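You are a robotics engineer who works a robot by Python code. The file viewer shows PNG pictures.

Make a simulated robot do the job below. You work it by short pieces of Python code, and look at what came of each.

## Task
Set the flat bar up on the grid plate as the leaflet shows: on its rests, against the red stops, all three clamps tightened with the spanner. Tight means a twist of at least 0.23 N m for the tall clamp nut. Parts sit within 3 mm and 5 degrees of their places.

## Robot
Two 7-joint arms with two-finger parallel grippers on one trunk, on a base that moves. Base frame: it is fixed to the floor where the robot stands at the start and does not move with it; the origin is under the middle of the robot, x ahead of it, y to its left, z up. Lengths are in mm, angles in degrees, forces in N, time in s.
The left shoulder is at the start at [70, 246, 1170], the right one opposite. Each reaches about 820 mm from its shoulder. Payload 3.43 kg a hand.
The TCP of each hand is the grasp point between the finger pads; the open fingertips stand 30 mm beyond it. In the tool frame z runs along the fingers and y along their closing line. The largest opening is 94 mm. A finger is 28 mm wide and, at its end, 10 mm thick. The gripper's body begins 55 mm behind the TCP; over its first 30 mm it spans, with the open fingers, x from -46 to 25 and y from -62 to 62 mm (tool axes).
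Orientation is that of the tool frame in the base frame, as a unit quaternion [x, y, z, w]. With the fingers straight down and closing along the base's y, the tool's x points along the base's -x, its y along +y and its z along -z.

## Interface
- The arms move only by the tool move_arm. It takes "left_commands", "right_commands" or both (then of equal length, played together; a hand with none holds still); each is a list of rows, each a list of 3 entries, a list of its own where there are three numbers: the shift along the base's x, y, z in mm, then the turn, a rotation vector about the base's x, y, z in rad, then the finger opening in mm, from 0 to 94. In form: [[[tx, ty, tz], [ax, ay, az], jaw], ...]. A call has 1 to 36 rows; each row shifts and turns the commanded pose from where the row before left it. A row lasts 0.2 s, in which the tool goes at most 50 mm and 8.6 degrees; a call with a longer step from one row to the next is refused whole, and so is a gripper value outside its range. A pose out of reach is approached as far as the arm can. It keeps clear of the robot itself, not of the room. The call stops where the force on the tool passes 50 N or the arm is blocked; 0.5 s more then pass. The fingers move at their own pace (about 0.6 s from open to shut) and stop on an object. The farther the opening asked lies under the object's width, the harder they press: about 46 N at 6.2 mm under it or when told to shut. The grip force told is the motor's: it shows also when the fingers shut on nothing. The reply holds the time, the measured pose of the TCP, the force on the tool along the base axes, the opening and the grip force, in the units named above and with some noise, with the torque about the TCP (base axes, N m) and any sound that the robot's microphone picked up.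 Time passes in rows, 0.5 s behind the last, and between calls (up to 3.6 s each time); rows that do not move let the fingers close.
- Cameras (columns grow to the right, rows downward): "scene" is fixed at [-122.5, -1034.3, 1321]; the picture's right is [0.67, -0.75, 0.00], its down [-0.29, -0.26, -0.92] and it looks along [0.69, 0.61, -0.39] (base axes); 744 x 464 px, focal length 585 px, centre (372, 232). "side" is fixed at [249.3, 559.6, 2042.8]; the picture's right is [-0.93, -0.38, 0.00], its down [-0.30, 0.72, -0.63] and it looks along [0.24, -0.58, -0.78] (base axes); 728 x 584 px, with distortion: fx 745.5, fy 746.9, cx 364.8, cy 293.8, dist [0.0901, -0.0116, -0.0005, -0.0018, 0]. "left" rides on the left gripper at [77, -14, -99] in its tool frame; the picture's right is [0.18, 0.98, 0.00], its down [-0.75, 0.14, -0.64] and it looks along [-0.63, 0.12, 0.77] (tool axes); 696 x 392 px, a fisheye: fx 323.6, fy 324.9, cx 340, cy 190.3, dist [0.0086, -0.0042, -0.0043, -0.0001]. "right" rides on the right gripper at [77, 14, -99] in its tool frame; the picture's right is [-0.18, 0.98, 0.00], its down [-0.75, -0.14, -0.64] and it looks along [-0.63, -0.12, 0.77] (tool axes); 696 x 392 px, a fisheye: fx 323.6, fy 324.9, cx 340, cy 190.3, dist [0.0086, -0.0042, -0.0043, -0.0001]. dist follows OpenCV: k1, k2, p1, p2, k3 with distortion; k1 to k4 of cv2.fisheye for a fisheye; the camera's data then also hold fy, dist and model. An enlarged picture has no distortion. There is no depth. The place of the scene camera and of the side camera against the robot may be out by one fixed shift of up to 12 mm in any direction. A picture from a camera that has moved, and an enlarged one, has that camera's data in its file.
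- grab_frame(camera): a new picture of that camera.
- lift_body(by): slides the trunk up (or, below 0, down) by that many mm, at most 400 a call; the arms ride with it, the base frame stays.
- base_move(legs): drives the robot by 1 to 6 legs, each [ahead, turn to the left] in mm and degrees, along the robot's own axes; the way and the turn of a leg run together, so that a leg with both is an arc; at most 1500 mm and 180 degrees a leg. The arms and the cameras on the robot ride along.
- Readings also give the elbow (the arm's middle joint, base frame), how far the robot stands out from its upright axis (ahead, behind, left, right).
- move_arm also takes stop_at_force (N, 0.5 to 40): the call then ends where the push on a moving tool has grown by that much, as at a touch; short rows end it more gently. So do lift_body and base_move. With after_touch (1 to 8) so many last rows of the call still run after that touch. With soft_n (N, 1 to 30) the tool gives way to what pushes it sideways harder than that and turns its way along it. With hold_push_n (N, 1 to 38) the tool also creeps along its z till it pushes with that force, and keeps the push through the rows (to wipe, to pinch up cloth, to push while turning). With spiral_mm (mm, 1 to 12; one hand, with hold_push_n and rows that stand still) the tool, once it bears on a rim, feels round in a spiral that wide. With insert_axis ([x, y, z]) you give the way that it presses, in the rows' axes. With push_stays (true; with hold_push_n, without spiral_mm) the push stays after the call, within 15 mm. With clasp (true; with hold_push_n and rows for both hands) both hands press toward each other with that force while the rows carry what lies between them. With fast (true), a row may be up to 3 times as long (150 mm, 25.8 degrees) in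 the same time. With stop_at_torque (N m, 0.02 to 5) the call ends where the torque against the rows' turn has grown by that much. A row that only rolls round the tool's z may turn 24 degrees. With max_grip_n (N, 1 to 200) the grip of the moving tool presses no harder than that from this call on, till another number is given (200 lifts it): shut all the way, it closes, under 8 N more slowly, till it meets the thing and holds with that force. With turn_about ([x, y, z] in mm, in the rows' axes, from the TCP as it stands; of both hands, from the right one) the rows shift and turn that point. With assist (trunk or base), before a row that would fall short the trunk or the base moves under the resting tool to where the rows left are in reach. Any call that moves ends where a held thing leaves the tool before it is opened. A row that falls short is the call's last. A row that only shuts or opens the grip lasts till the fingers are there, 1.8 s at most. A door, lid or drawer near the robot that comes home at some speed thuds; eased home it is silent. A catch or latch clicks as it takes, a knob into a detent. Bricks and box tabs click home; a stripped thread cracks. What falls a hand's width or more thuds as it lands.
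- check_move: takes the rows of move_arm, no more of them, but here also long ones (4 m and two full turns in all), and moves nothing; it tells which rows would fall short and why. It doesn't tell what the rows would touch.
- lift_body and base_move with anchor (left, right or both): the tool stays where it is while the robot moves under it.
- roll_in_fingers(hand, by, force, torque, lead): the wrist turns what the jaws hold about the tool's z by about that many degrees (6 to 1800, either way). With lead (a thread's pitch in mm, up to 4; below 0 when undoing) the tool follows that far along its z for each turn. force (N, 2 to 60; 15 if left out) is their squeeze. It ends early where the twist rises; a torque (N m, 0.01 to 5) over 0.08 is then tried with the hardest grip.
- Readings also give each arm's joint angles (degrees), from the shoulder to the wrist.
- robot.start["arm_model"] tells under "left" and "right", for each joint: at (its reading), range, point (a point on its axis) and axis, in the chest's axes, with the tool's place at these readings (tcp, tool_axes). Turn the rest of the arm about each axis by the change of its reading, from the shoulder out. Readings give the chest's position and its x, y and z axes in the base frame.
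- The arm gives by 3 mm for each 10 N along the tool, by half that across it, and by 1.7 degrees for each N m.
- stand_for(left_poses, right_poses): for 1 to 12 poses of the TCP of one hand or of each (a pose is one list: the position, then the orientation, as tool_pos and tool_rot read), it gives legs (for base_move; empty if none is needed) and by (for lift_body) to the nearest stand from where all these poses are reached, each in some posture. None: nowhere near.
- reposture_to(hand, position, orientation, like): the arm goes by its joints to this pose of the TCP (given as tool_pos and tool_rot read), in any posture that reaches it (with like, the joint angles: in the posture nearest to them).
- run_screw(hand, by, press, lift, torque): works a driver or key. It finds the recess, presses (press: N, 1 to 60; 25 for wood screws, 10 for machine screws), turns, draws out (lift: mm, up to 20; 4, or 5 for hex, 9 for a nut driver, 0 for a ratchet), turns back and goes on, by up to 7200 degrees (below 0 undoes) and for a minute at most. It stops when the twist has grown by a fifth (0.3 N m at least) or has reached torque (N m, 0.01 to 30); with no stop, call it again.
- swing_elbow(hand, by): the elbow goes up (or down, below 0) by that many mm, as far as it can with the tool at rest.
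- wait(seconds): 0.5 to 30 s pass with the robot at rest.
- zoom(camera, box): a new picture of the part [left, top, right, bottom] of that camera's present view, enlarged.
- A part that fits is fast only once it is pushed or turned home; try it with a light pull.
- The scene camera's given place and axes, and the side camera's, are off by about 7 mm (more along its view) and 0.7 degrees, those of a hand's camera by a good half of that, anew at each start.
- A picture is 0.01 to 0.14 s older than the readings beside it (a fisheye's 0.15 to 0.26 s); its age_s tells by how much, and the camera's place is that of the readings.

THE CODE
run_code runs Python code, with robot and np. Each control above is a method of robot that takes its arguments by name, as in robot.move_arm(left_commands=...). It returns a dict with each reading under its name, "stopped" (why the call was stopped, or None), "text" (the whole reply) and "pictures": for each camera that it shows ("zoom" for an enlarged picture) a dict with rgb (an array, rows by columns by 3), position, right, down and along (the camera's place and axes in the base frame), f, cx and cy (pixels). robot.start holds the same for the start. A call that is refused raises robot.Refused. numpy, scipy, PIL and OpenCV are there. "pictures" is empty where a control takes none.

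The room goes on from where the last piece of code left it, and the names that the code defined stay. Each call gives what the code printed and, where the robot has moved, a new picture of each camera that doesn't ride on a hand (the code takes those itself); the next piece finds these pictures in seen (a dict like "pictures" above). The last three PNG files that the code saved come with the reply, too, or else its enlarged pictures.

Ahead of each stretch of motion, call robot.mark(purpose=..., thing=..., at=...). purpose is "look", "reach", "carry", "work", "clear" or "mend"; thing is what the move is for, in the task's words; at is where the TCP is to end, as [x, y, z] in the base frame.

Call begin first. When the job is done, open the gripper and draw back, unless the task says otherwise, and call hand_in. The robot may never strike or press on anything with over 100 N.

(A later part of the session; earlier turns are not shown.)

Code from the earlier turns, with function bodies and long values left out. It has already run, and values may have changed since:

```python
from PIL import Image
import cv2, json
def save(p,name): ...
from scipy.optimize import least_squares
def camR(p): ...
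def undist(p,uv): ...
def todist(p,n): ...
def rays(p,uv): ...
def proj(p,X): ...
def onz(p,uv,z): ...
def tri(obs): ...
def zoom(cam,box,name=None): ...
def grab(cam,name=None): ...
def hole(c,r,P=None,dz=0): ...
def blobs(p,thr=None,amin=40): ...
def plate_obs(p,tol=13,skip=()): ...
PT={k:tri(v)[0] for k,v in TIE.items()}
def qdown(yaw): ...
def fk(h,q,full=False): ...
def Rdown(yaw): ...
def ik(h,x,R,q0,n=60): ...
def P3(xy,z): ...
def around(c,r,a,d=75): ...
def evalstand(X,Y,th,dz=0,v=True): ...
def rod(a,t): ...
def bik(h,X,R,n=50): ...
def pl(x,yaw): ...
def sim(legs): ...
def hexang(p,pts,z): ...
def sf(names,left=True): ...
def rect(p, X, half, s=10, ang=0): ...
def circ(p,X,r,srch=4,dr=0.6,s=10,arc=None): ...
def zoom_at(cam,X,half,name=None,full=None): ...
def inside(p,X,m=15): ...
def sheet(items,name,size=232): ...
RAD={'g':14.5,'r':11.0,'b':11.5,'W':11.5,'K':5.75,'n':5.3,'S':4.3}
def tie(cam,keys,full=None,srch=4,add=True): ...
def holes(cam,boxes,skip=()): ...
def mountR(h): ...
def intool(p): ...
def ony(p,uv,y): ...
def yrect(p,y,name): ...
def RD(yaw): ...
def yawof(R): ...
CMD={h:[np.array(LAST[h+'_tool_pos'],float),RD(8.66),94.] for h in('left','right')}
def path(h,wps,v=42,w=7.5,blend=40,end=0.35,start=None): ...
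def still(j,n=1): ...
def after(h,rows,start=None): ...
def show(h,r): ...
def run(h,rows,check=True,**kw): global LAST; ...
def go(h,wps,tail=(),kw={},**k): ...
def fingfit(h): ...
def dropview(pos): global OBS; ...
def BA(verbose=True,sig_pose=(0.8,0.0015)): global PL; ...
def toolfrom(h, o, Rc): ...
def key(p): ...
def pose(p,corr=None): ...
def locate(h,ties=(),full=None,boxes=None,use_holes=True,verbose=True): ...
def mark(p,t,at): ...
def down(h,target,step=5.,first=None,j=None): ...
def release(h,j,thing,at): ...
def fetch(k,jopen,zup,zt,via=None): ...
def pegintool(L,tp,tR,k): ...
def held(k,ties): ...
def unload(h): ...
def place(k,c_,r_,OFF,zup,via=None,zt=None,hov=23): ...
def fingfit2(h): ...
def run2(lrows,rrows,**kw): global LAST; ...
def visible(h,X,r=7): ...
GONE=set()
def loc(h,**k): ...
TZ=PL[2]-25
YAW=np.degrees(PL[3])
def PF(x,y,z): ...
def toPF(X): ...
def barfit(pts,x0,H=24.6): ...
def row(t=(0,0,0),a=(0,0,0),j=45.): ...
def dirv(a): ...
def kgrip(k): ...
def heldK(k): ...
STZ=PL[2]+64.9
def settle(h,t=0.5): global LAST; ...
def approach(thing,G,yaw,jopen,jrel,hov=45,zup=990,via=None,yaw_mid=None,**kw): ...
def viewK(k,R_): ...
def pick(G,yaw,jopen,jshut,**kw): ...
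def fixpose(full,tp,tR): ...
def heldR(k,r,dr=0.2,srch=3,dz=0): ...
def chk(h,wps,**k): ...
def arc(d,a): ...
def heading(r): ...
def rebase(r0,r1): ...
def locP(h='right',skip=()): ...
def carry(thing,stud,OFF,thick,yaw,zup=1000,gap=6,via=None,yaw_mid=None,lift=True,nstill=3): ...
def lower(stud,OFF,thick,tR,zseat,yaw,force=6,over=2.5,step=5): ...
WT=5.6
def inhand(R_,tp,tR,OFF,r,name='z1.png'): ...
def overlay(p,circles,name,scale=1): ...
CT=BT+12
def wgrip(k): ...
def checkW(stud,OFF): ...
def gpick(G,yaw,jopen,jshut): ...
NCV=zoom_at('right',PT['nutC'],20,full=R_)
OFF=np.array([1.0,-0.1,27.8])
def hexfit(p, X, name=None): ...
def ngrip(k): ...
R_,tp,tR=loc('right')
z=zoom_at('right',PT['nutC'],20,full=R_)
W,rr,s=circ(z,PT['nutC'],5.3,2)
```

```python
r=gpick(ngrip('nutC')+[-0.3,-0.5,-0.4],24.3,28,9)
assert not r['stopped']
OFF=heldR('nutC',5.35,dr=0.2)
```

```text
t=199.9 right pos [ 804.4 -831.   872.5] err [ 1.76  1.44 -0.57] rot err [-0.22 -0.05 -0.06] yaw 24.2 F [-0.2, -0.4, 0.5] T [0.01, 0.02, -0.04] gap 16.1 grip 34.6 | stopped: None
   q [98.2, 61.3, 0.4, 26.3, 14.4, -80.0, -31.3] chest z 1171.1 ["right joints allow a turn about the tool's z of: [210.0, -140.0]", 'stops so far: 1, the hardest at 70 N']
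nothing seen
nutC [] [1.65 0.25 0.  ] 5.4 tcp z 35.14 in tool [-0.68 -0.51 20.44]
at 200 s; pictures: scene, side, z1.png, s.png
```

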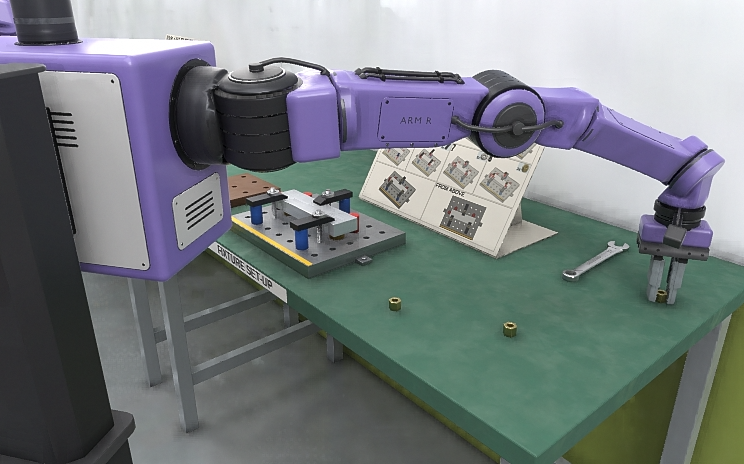

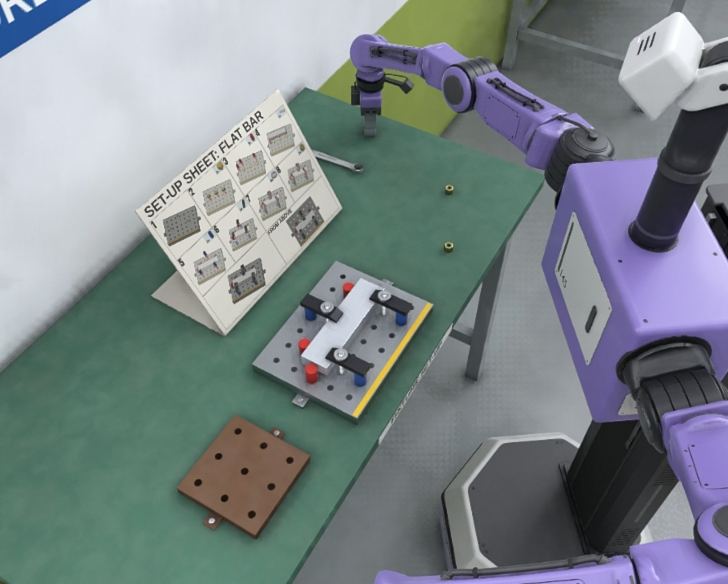

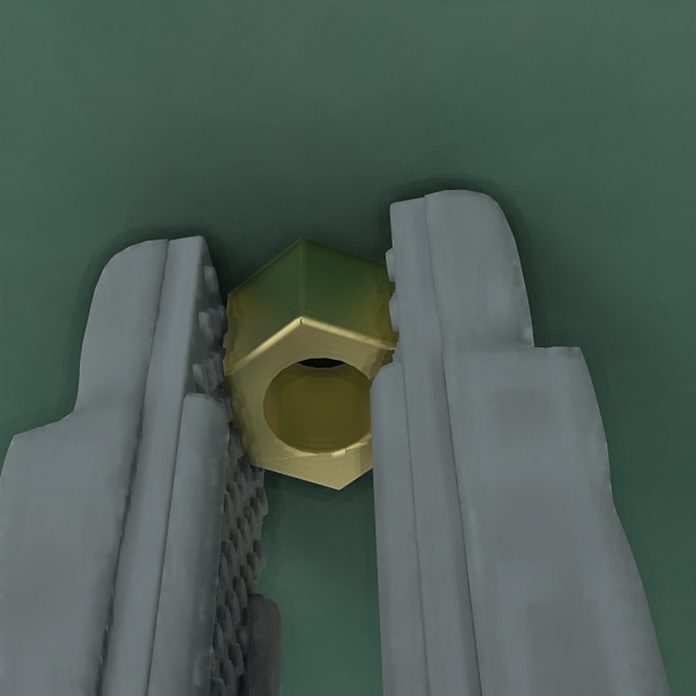

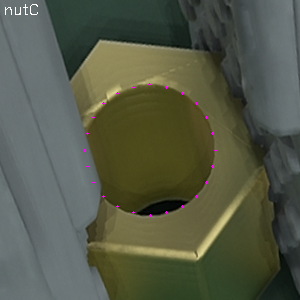

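```python
GONE.add('nutC'); NH=14.8; OFF=np.array([-0.6,-0.3,20.4]); CMD['right'][0]=np.array([802.9,-831.8,872.8])
R_,tp,tR,B=carry('nuts',(3,3),OFF,NH,84,zup=995,gap=4,nstill=4,via=np.array([690,-600,990.]),yaw_mid=50)
def checkN(stud,OFF):
    S=P3(hole(*stud),STZ); Wt=tp+tR.apply(OFF)
    z=zoom_at('right',Wt-[0,0,6],22,full=R_); zc=zoom_at('scene',S+[0,0,5],35); zs=zoom_at('side',S,45)
    for p,n in((zc,'s1.png'),(zs,'s2.png'),(z,'s3.png')):
        cs=[(Wt,5.35,[255,0,255]),(S,4,[0,255,255])]; overlay(p,cs,n); im=np.array(Image.open(n))
        for dz,col in((0,[255,0,0]),(NH,[255,255,0])):
            for k in range(6):
                uv=proj(p,tp+tR.apply(OFF+[9.8*np.cos(k*np.pi/3),9.8*np.sin(k*np.pi/3),dz]))[0]; cv2.circle(im,(int(round(uv[0])),int(round(uv[1]))),2,col,-1)
        Image.fromarray(im).save(n)
checkN((3,3),OFF)
```

```text
t=204.8 right pos [ 648.9 -227.2  965.6] err [ 1.69  2.07 -1.47] rot err [ 0.07 -0.25 -0.08] yaw 83.9 F [0.4, 0.9, -0.1] T [-0.06, -0.02, -0.02] gap 16.1 grip 35.2 | stopped: None
   q [140.2, 0.4, 12.4, 97.0, 1.8, -51.7, -24.4] chest z 1170.5 ["right joints allow a turn about the tool's z of: [80.0, -190.0]", 'stops so far: 1, the hardest at 70 N']
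locate n=5 rms 0.02 fix [-0.93 -0.58  0.37] [-0.05  0.01 -0.01] tool [ 647.44 -227.96  965.64] -cmd [ 0.23  1.31 -1.43] rot [ 0.07 -0.26 -0.07]
bottom of hole vs stud top [0.39 1.36 2.57]
at 205 s; pictures: scene, side, s1.png, s2.png, s3.png
```

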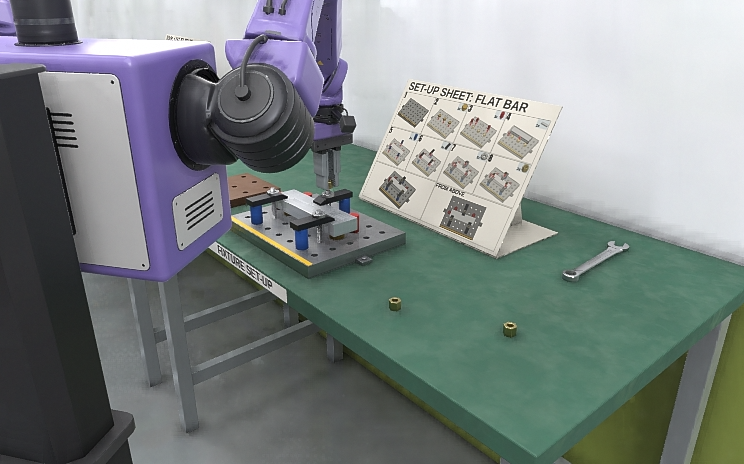

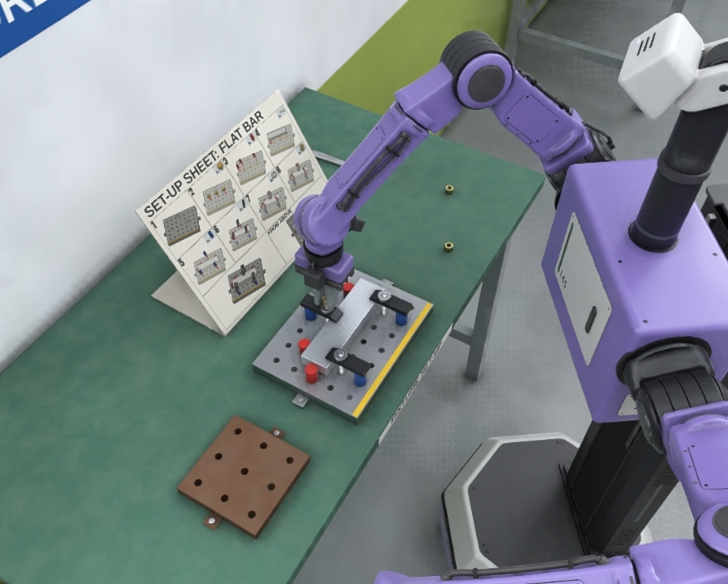

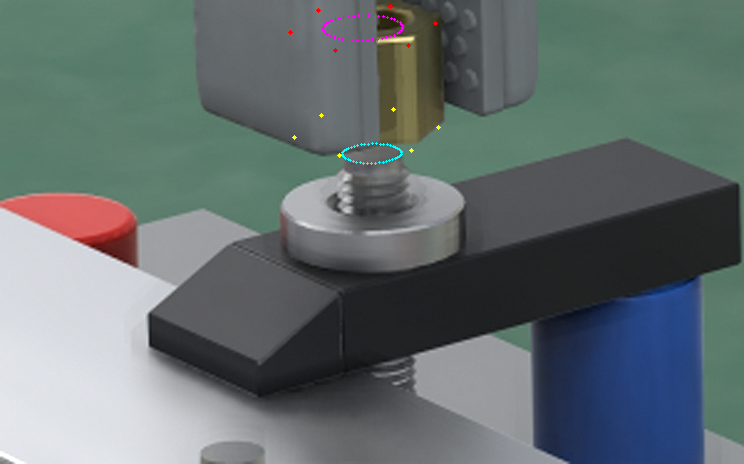

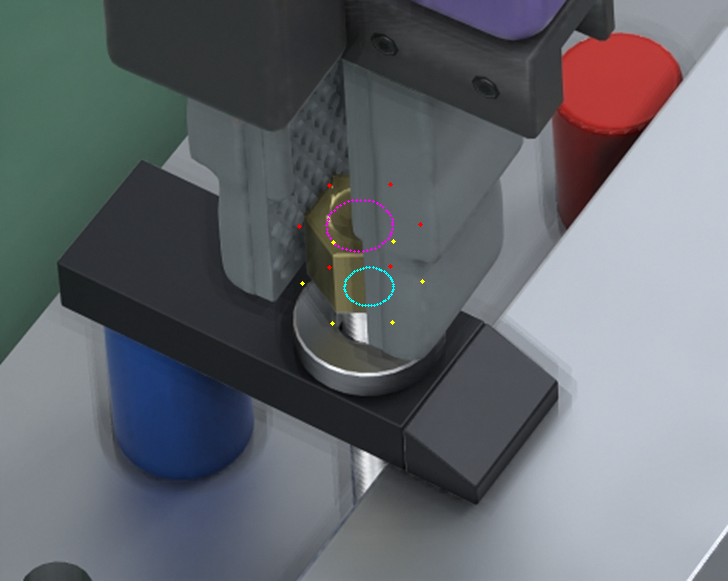

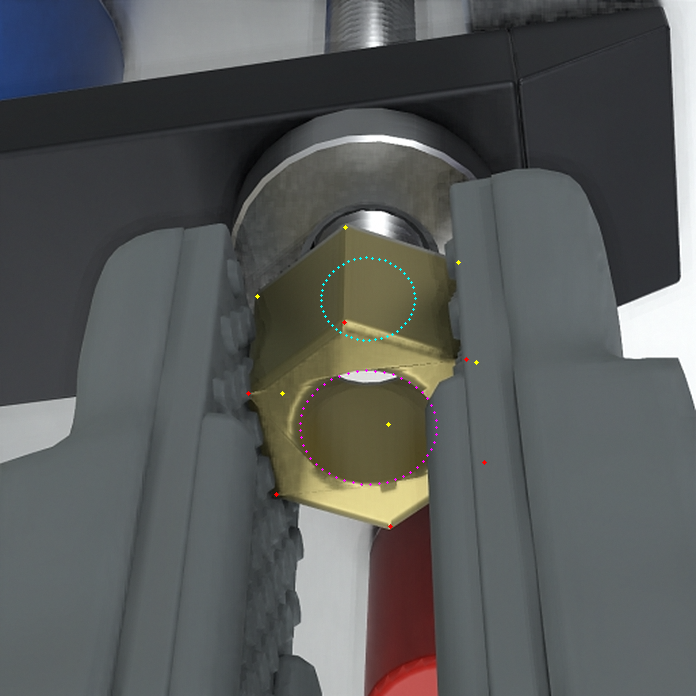

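```python
S=P3(hole(3,3),STZ); Wt=tp+tR.apply(OFF)
z=zoom_at('right',Wt-[0,0,6],22,full=R_); zc=zoom_at('scene',S+[0,0,5],35); zs=zoom_at('side',S,45)
def ncorner(k,dz,OFF=OFF): return tp+tR.apply(OFF+[9.8*np.cos(k*np.pi/3),9.8*np.sin(k*np.pi/3),dz])
def nutfit(obs):
    L=[]
    for p,uv in obs:
        c=[(np.linalg.norm(proj(p,ncorner(k,dz,OFF))[0]-uv),k,dz) for k in range(6) for dz in(0.2,NH-0.2)]; L.append((p,uv,ncorner(*min(c)[1:],OFF)))
    s=least_squares(lambda d:np.concatenate([(proj(p,X+d)[0]-uv)*np.linalg.norm(X-p['position'])/p['f'] for p,uv,X in L]),np.zeros(3)); print('shift',s.x,'res mm',s.fun.round(2)); return s.x
d1=nutfit([(zc,(416,141)),(zc,(414,39)),(zc,(443,120)),(zs,(335,255)),(zs,(338,311)),(zs,(306,215))])
d2=nutfit([(zc,(416,141)),(zc,(414,39)),(zc,(443,120)),(zs,(335,255)),(zs,(338,311)),(zs,(306,215)),(z,(345,323)),(z,(345,227)),(z,(391,527))])
print(B+d1-S)
```

```text
shift [-0.49 -1.61  1.45] res mm [ 0.1   0.07 -0.06  0.02  0.06 -0.17  0.06  0.11  0.1  -0.05 -0.09  0.04]
shift [-0.43 -1.29  1.64] res mm [-0.09 -0.2  -0.25 -0.25 -0.13 -0.44 -0.14  0.21 -0.1   0.05 -0.29  0.13 -0.08 -0.55  0.05 -0.38 -0.02 -0.25]
[-0.1  -0.26  4.02]
at 205 s; pictures: 633_zoom.png, 635_zoom.png, 637_zoom.png
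```

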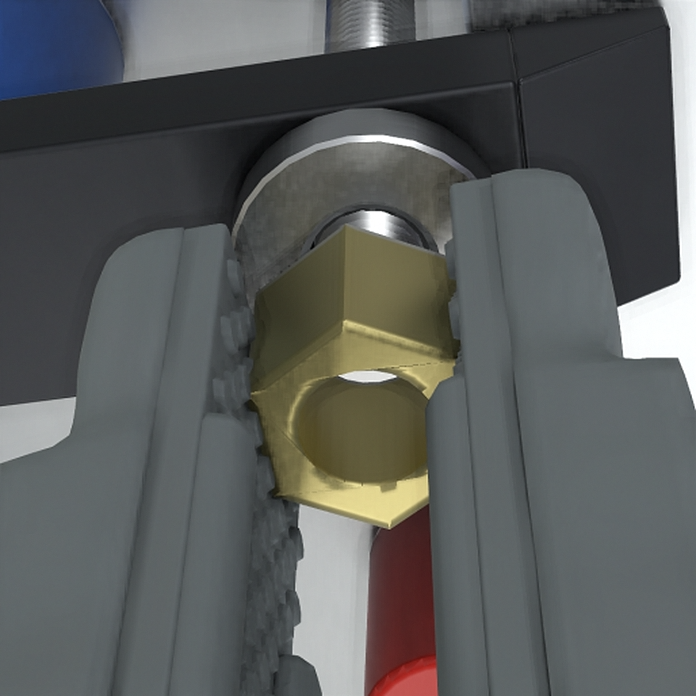

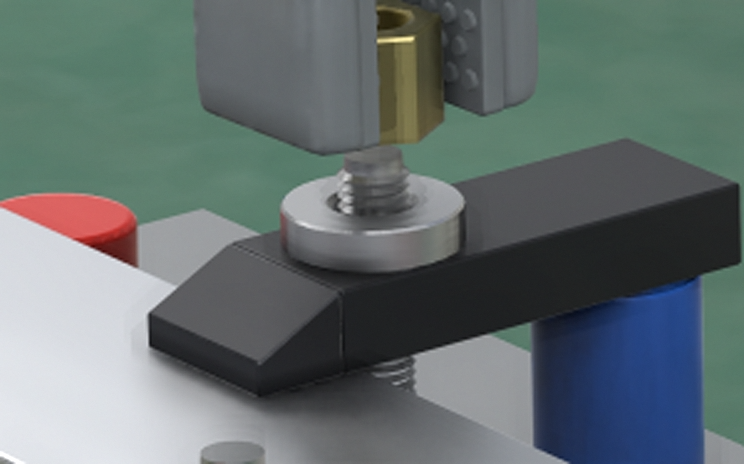

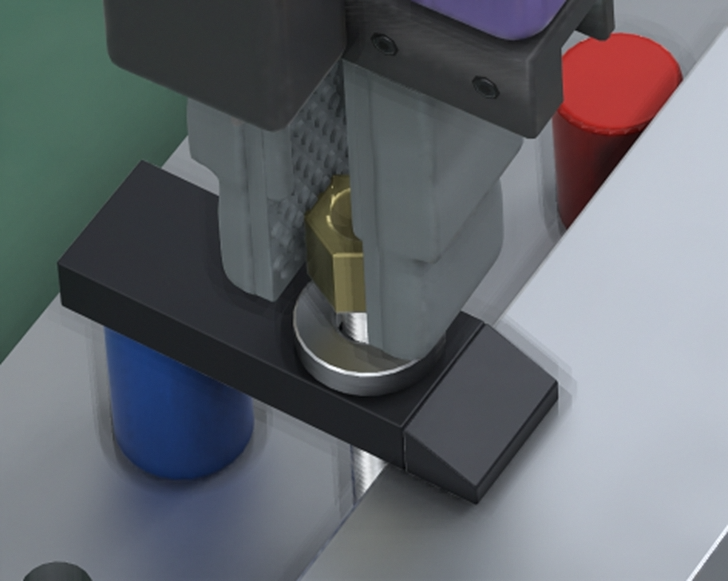

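```python
mark('work','nuts',CMD['right'][0]-[0,0,7]); z0=CMD['right'][0].copy()
rows=[row((0.05,0.15,-1.5),j=9)]+[row((0,0,-1.3),j=9) for _ in range(6)]
r=run('right',rows,stop_at_force=4)
R_,tp,tR=locP(skip=[(3,3)]); print('moved',tp-z0)
zc=zoom_at('scene',S+[0,0,5],35,'z1.png'); zs=zoom_at('side',S,45,'z2.png'); z=zoom_at('right',S+[0,0,5],22,'z3.png',full=R_)
```

```text
t=206.7 right pos [ 648.8 -228.   960.7] err [ 1.31 -0.19  4.36] rot err [ 0.07 -0.25 -0.08] yaw 83.9 F [-1.9, -2.3, 1.1] T [-0.03, 0.0, 0.02] gap 16.1 grip 35.4 | stopped: stopped in row 7 (right hand): the force on the tool changed by as much as was asked; the commanded pose now lies on the row's line, as far along as the tool got
   q [139.5, 0.2, 12.4, 96.8, 1.6, -51.2, -24.5] chest z 1170.4 ["right joints allow a turn about the tool's z of: [80.0, -190.0]", 'stops so far: 1, the hardest at 70 N', "stopped in row 7 (right hand): the force on the tool changed by as much as was asked; the commanded pose now lies on the row's line, as far along as the tool got"]
locate n=5 rms 0.01 fix [ 1.03 -0.71  1.41] [ 0.03 -0.    0.09] tool [ 647.34 -227.91  960.58] -cmd [-1.46  0.09 -0.12] rot [ 0.03 -0.22 -0.05]
moved [-0.1   0.05 -5.06]
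at 207 s; pictures: scene, side, z1.png, z2.png, z3.png
```

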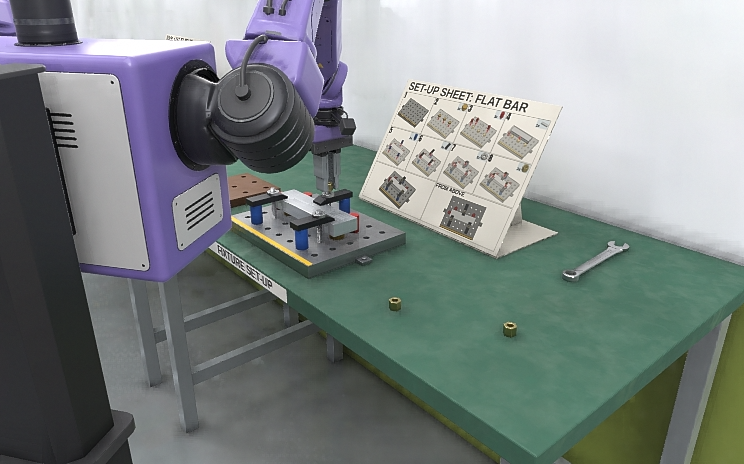

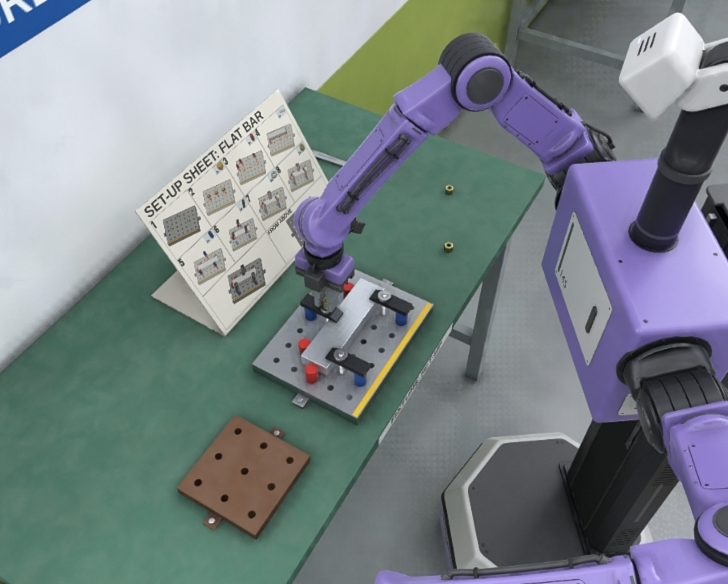

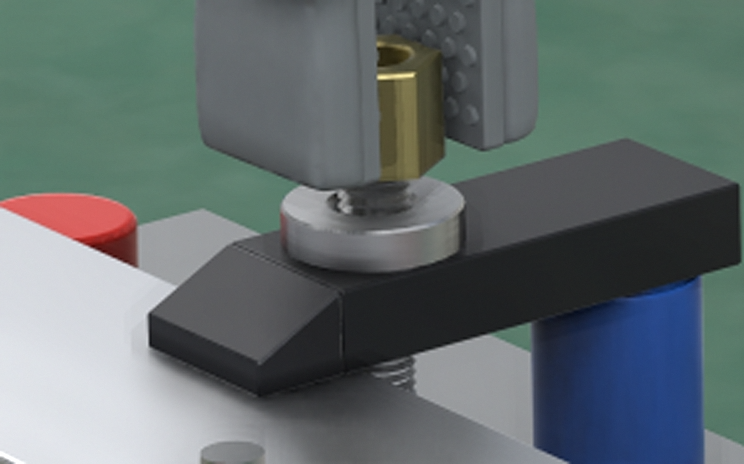

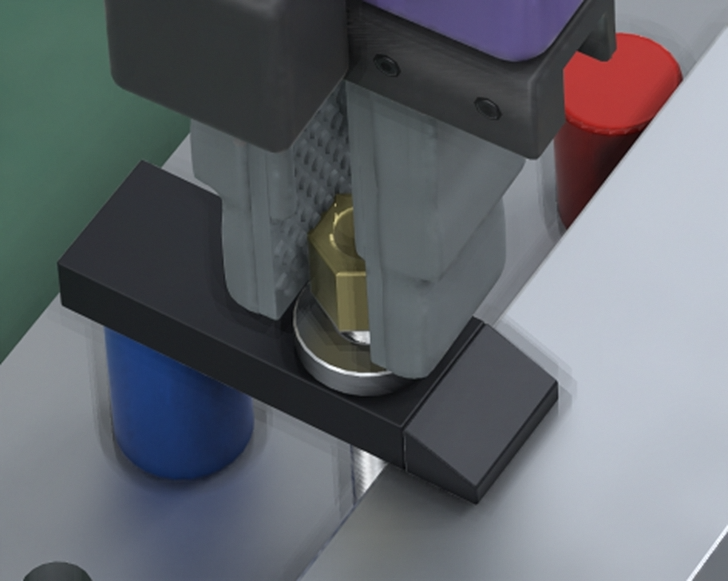

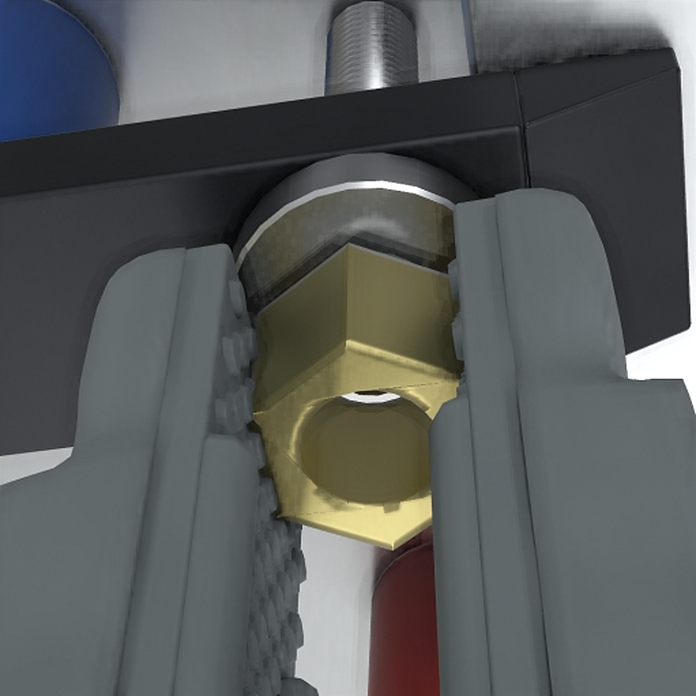

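```python
r=robot.roll_in_fingers(hand='right',by=360,lead=1.5,force=15); LAST=r; print(r['text'])
zc=zoom_at('scene',S+[0,0,5],35,'z1.png'); zs=zoom_at('side',S,45,'z2.png'); R_,tp,tR=locP(skip=[(3,3)]); z=zoom_at('right',S+[0,0,5],22,'z3.png',full=R_)
```

```text
time: 234.7
left_tool_pos: [300.2, 323.7, 1051.9]
left_tool_rot: [0.048, 0.999, -0.001, 0.001]
left_ft_force: [0.4, 0.3, -0.1]
left_mean force: [0.11, -0.21, -0.18]
left_ft_torque: [0.01, 0.02, 0.01]
left_finger_gap: 35.8
left_grip_force: 0.0
left_joint angles: [162.6, 55.8, 3.8, 93.0, -31.0, -88.2, -3.0]
left_elbow: [10.2, 172.0, 1318.0]
right_tool_pos: [647.6, -227.3, 959.2]
right_tool_rot: [-0.669, 0.744, -0.003, -0.001]
right_ft_force: [-0.3, -1.1, -0.5]
right_mean force: [0.1, -0.15, 0.23]
right_ft_torque: [-0.02, 0.02, 0.02]
right_finger_gap: 26.4
right_grip_force: 0.0
right_joint angles: [136.7, 9.7, 20.2, 97.0, -14.7, -54.7, -11.7]
right_elbow: [490.2, -441.5, 1356.6]
trunk travel left (down, up): [-749.0, 91.0]
robot x, y, heading: [109.9, -323.1, 28.0]
stands out: [582.0, 272.0, 561.0, 349.0]
chest position: [106.6, -323.2, 1170.3]
chest axes: [[0.8833, 0.4688, -0.0001], [-0.4688, 0.8833, -0.0004], [-0.0001, 0.0004, 1.0]]
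stops so far: 1, the hardest at 70 N
fingers rolled: 360.0
strokes: 3
locate n=5 rms 0.01 fix [-1.24 -0.47  0.72] [-0.01 -0.11  0.15] tool [ 647.67 -229.16  958.54] -cmd [-1.13 -1.16 -2.16] rot [-0.22 -0.21 -0.09]
at 235 s; pictures: scene, side, z1.png, z2.png, z3.png
```

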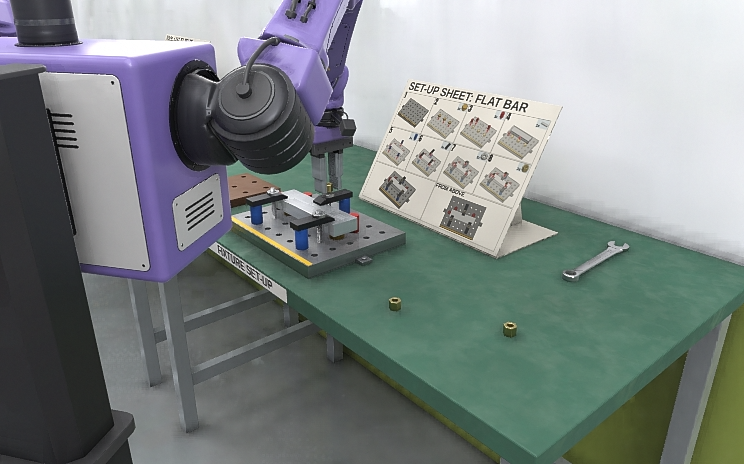

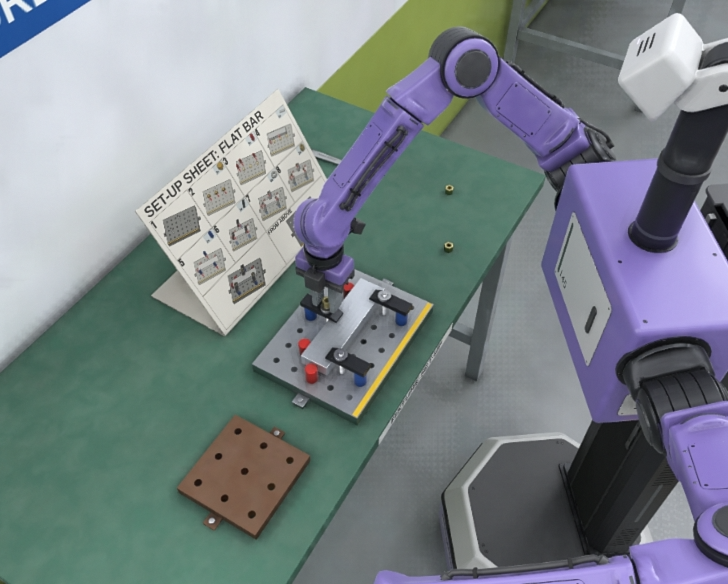

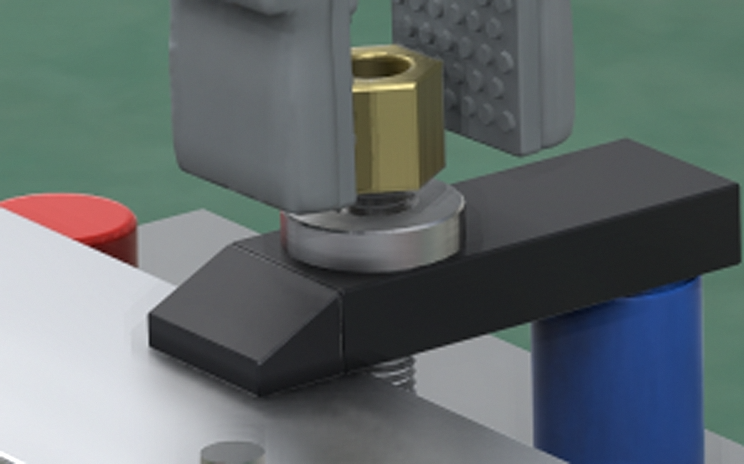

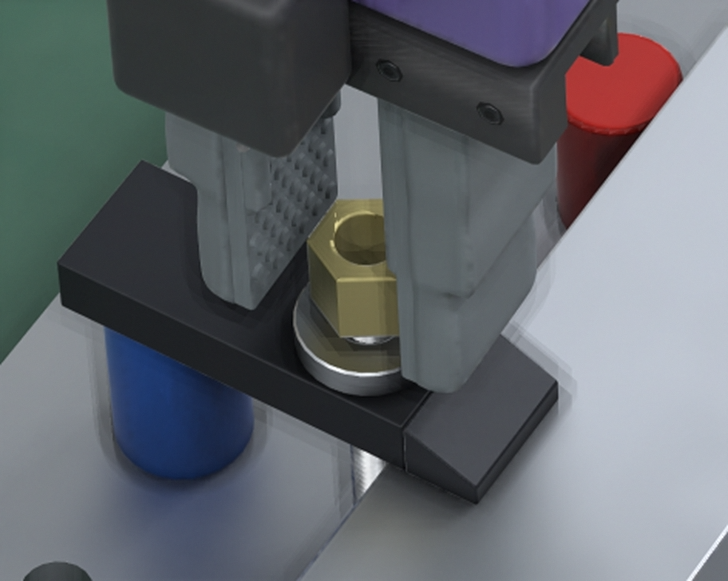

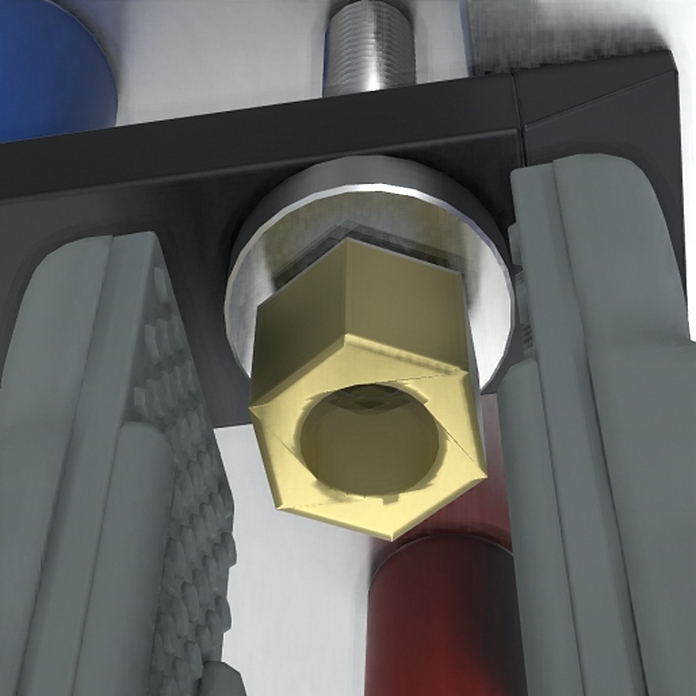

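```python
def brief(r):
    print('\n'.join(l for l in r['text'].split('\n') if not l.startswith(('left','trunk','robot x','stands','chest','right_elbow'))))
r=robot.roll_in_fingers(hand='right',by=1440,lead=1.5,force=15); LAST=r; brief(r)
zc=zoom_at('scene',S+[0,0,0],45,'z1.png'); zs=zoom_at('side',S,55,'z2.png'); R_,tp,tR=locP(skip=[(3,3)]); z=zoom_at('right',S+[0,0,0],26,'z3.png',full=R_)
```

```text
time: 298.1
right_tool_pos: [648.1, -227.7, 953.8]
right_tool_rot: [0.226, 0.974, -0.003, -0.002]
right_ft_force: [1.0, 0.5, 0.3]
right_mean force: [0.25, -0.04, 0.11]
right_ft_torque: [0.01, 0.0, 0.0]
right_finger_gap: 26.6
right_grip_force: 0.0
right_joint angles: [138.8, -1.8, 10.7, 96.4, 4.9, -50.6, 82.8]
stops so far: 1, the hardest at 70 N
fingers rolled: 1010.0
strokes: 7
locate n=8 rms 0.04 fix [-0.77  0.07  2.35] [ 0.08 -0.05  0.16] tool [ 648.53 -228.91  952.95] -cmd [-0.27 -0.91 -7.75] rot [  -0.43   -0.05 -110.07]
at 298 s; pictures: scene, side, z1.png, z2.png, z3.png
```

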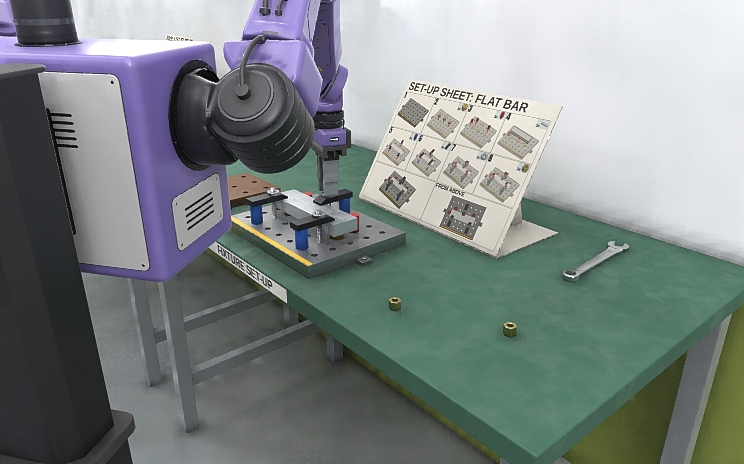

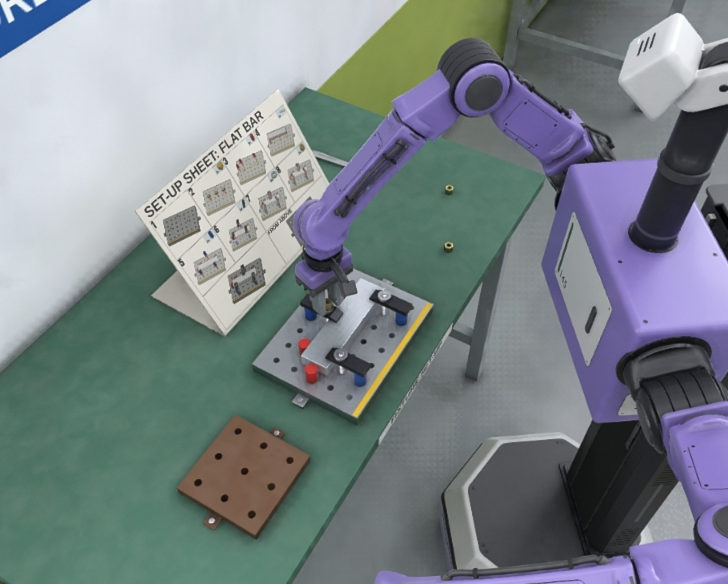

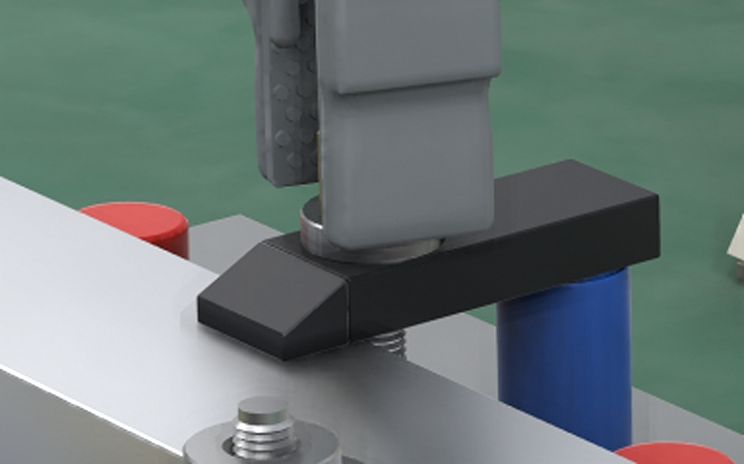

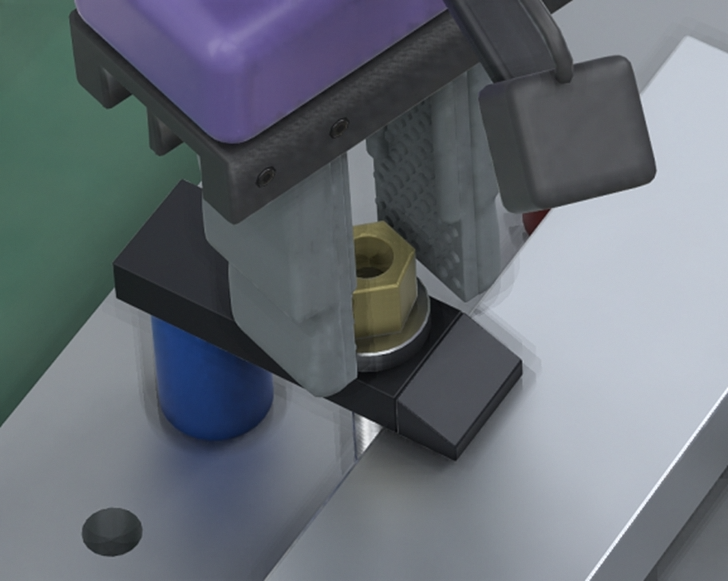

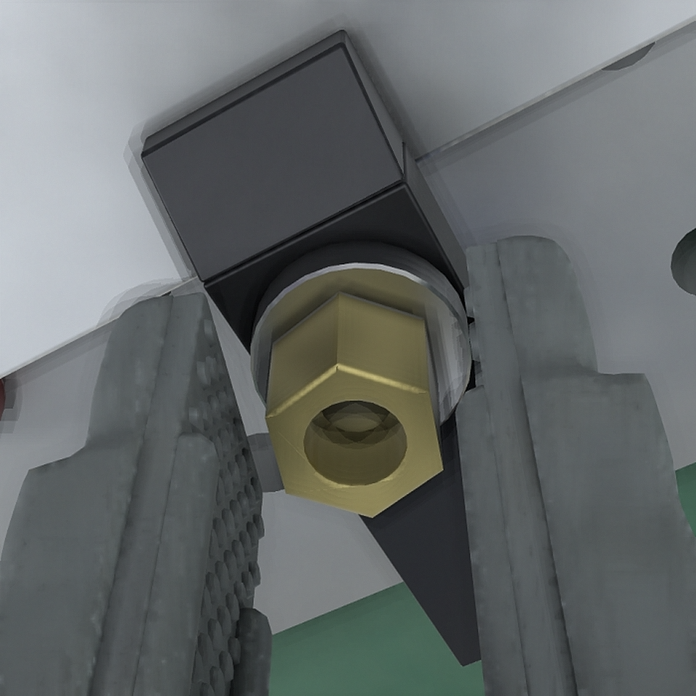

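```python
print(r['stopped'],[k for k in r.keys() if not k.startswith(('left','right'))])
def nuttop(stud,cams,zguess):
    S=hole(*stud); out=[]
    for p in cams:
        W,rr,s=circ(p,P3(S,zguess),5.3,3.5,dr=0.3); o,_=pose(p); d=W-o
        t=((S[:2]-o[:2])@d[:2])/(d[:2]@d[:2]); X=o+t*d; out.append(X[2]); print(p['cam'],'top z',X[2].round(2),'side err',np.linalg.norm((X-S)[:2]).round(2),'r',round(rr*t,2))
    return out
nuttop((3,3),[z,zs],935.5)
print('washer top by model',CT+WT)
W,rr,s=circ(z,P3(hole(3,3),CT+WT),12.3,3,dr=0.3); print('washer',W-hole(3,3),rr)
```

```text
None ['stopped', 'text', 'time', 'trunk travel left (down, up)', 'robot x, y, heading', 'stands out', 'chest position', 'chest axes', 'stops so far', 'fingers rolled', 'strokes', 'pictures']
right top z 936.33 side err 0.01 r 5.31
side top z 936.14 side err 0.2 r 5.25
washer top by model 919.8658202167737
washer [ 0.5  0.2 56.9] 12.450000000000001
at 298 s; pictures: none, as the robot has not moved
```

```python
CMD['right']=[tp.copy(),tR,26.]
r=run('right',[row((-0.5,0.1,2.0),j=26)])
r=robot.roll_in_fingers(hand='right',by=600,lead=1.5,force=15); LAST=r; brief(r); print(r['stopped'])
zc=zoom_at('scene',S+[0,0,0],45,'z1.png'); zs=zoom_at('side',S,55,'z2.png'); R_,tp,tR=locP(skip=[(3,3)]); z=zoom_at('right',S+[0,0,0],26,'z3.png',full=R_)
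nuttop((3,3),[z,zs],935)
```

```text
t=298.7 right pos [ 648.9 -229.   956.1] err [ 0.87 -0.19  1.15] rot err [-0.04  0.03 -0.05] yaw -26.1 F [-0.5, -0.1, 0.0] T [0.0, -0.02, -0.01] gap 26.6 grip 0.0 | stopped: None
   q [139.0, -1.7, 10.7, 96.3, 5.0, -50.9, 82.9] chest z 1170.6 ["right joints allow a turn about the tool's z of: [70.0, -310.0]", 'stops so far: 1, the hardest at 70 N']
time: 335.4
right_tool_pos: [648.0, -228.0, 954.2]
right_tool_rot: [0.995, -0.101, 0.0, 0.0]
right_ft_force: [-0.4, 0.1, 0.7]
right_mean force: [0.11, -0.14, 0.0]
right_ft_torque: [-0.01, 0.02, 0.0]
right_finger_gap: 26.6
right_grip_force: 0.1
right_joint angles: [113.0, 36.9, 56.7, 96.7, -49.2, -82.9, -65.2]
stops so far: 1, the hardest at 70 N
fingers rolled: 104.0
strokes: 5
stopped: it turns too hard, or the strokes slip, at about 0.39 N m
it turns too hard, or the strokes slip, at about 0.39 N m
locate n=10 rms 0.02 fix [-0.88  0.26  1.5 ] [ 0.05  0.01 -0.04] tool [ 648.21 -228.79  952.78] -cmd [ 0.18  0.02 -2.17] rot [  -0.46   -0.48 -165.5 ]
right top z 936.12 side err 0.05 r 5.4
side top z 934.23 side err 3.78 r 5.25
at 335 s; pictures: scene, side, z1.png, z2.png, z3.png
```

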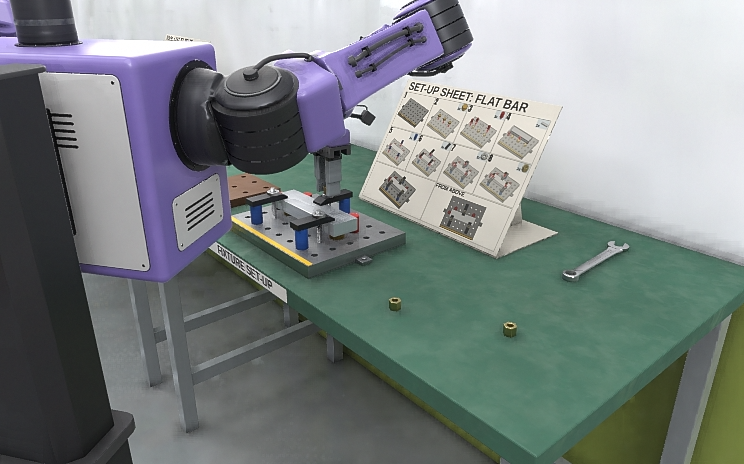

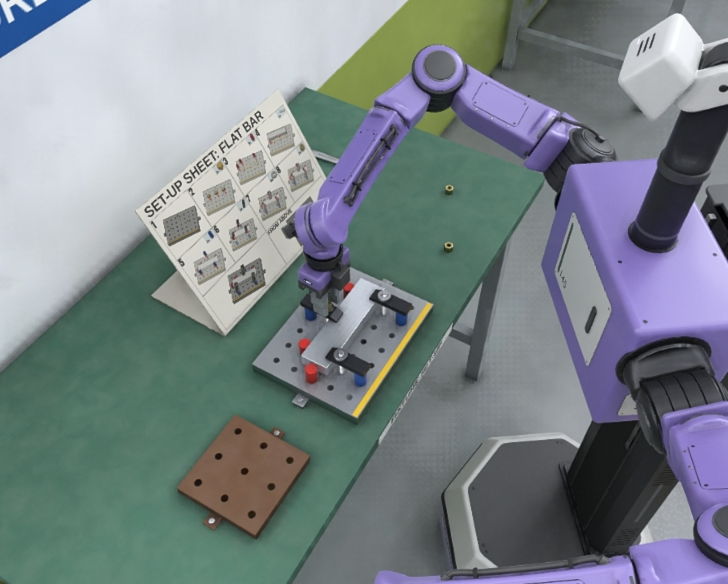

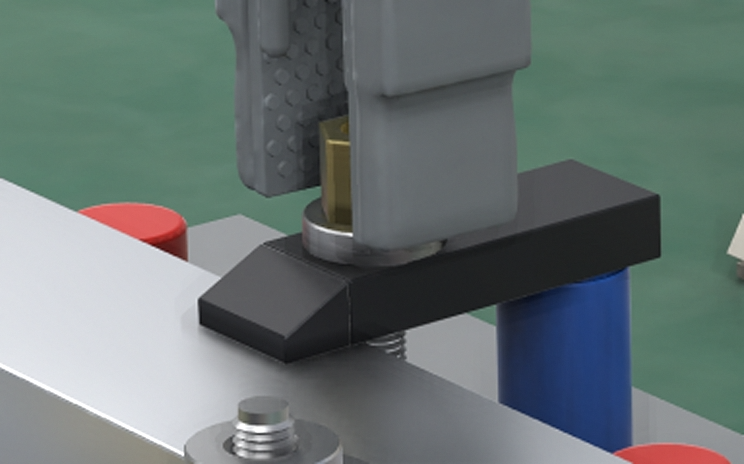

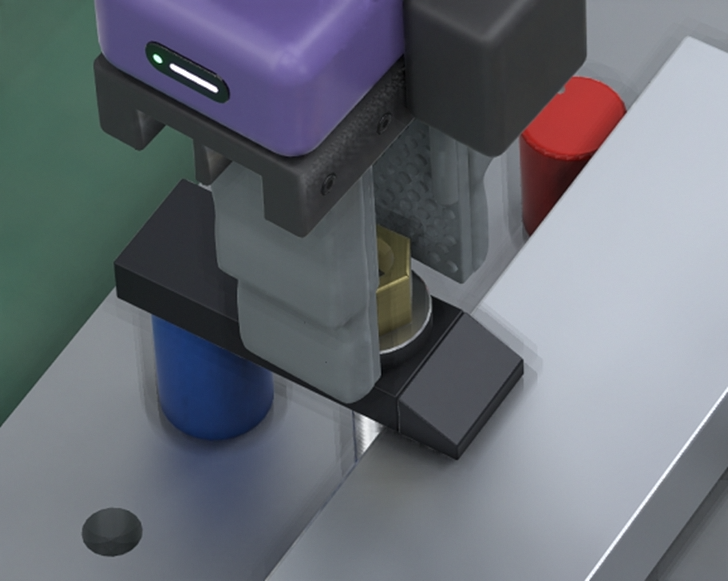

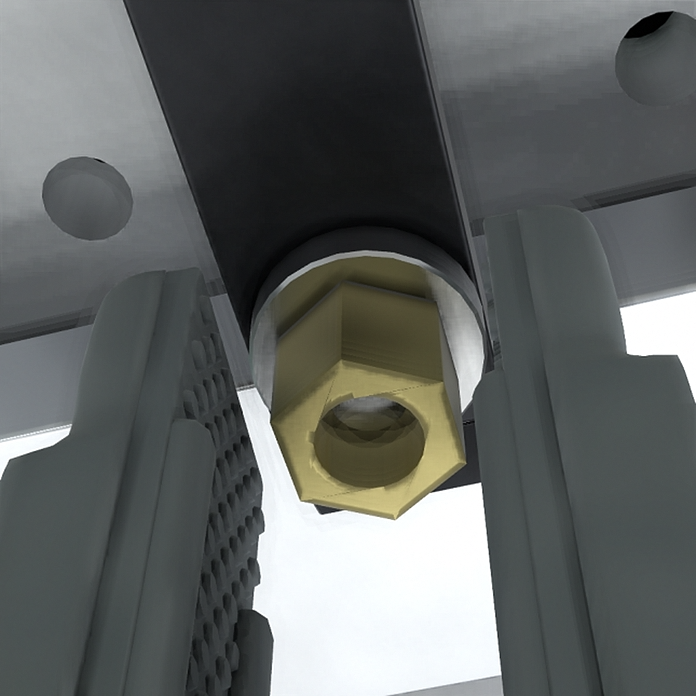

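```python
print(LAST['right_elbow'])
X=P3(hole(3,3),936.1); W,rr,s=circ(z,X,5.3,2); a,ap=hexfit(z,W,'s.png'); print('corner',a,'hand yaw',yawof(tR))
CMD['right']=[tp.copy(),tR,26.]
dy=((a-yawof(tR)+30)%60)-30; print(dy)
mark('mend','nuts',tp+[0,0,2.5])
def twist(r): return r['right_ft_torque'][2]
rows=[row((-0.3,0,2.5),(0,0,np.radians(dy)),26),row(j=9)]+[row((0,0,0.02),(0,0,np.radians(4)),9) for _ in range(3)]+still(9,2)
r=run('right',rows)
```

```text
[560.8, -533.3, 1251.7]
corner -7.0 hand yaw 168.42060461508916
4.579395384910839
t=337.2 right pos [ 648.4 -227.6  954.5] err [ 0.49  1.19 -0.84] rot err [-0.04  0.06 -0.64] yaw -175.6 F [-1.1, -3.1, 0.5] T [0.1, -0.08, -0.24] gap 16.2 grip 31.9 | stopped: None
   q [110.5, 38.1, 60.1, 96.7, -50.3, -85.5, -79.7] chest z 1169.1 ["right joints allow a turn about the tool's z of: [310.0, -100.0]", 'stops so far: 1, the hardest at 70 N']
at 337 s; pictures: scene, side, s.png
```

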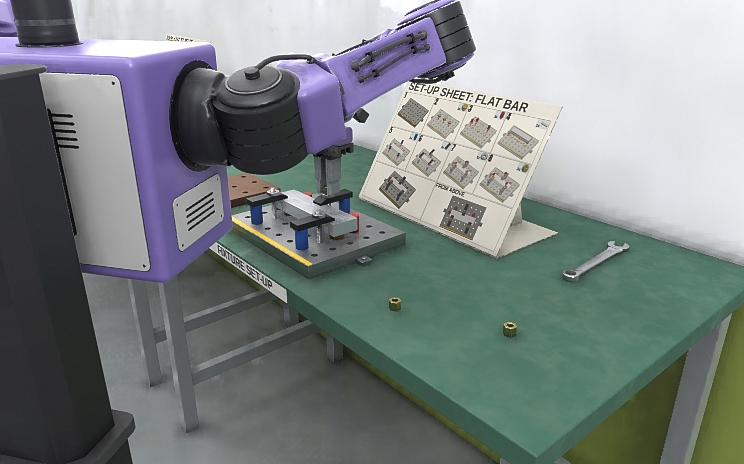

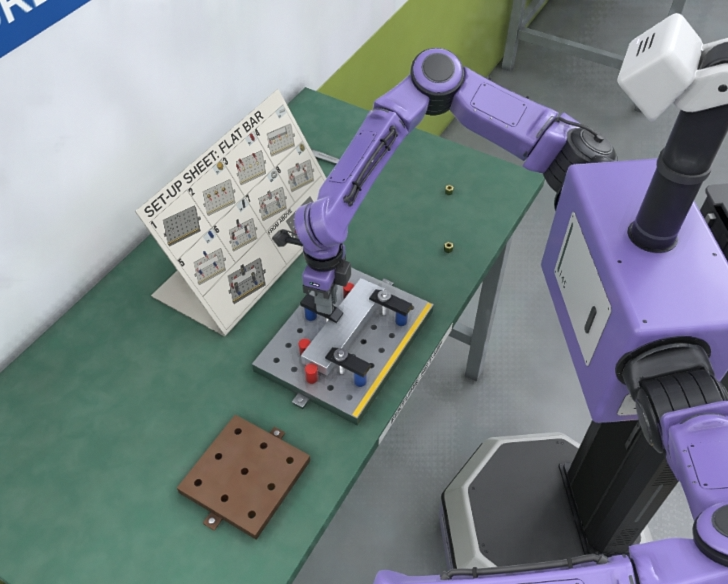

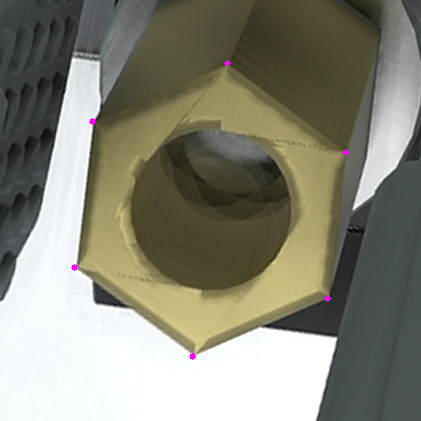

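```python
r=run('right',[row((0,0,0.025),(0,0,np.radians(6)),9) for _ in range(4)]+still(9,2))
R_,tp,tR=locP(skip=[(3,3)]); z=zoom_at('right',S+[0,0,0],26,'z3.png',full=R_)
X=P3(hole(3,3),936.2); W,rr,s=circ(z,X,5.3,2); a,ap=hexfit(z,W,'s.png'); print('corner',a,'hand yaw',yawof(tR))
```

```text
t=338.5 right pos [ 648.4 -227.3  954.6] err [ 0.49  1.49 -0.84] rot err [ 0.04  0.21 -0.51] yaw -151.5 F [-2.4, 0.1, -0.4] T [-0.01, -0.03, -0.08] gap 16.2 grip 32.1 | stopped: None
   q [108.3, 39.0, 63.0, 96.6, -51.3, -87.8, -102.4] chest z 1169.1 ["right joints allow a turn about the tool's z of: [340.0, -80.0]", 'stops so far: 1, the hardest at 70 N']
locate n=9 rms 0.02 fix [1.57 0.01 2.06] [-0.07 -0.72  1.05] tool [ 648.24 -228.4   953.48] -cmd [ 0.33  0.39 -1.96] rot [-0.14  0.18 -1.66]
corner 26.5 hand yaw -152.65825729815631
at 338 s; pictures: scene, side, z3.png, s.png
```

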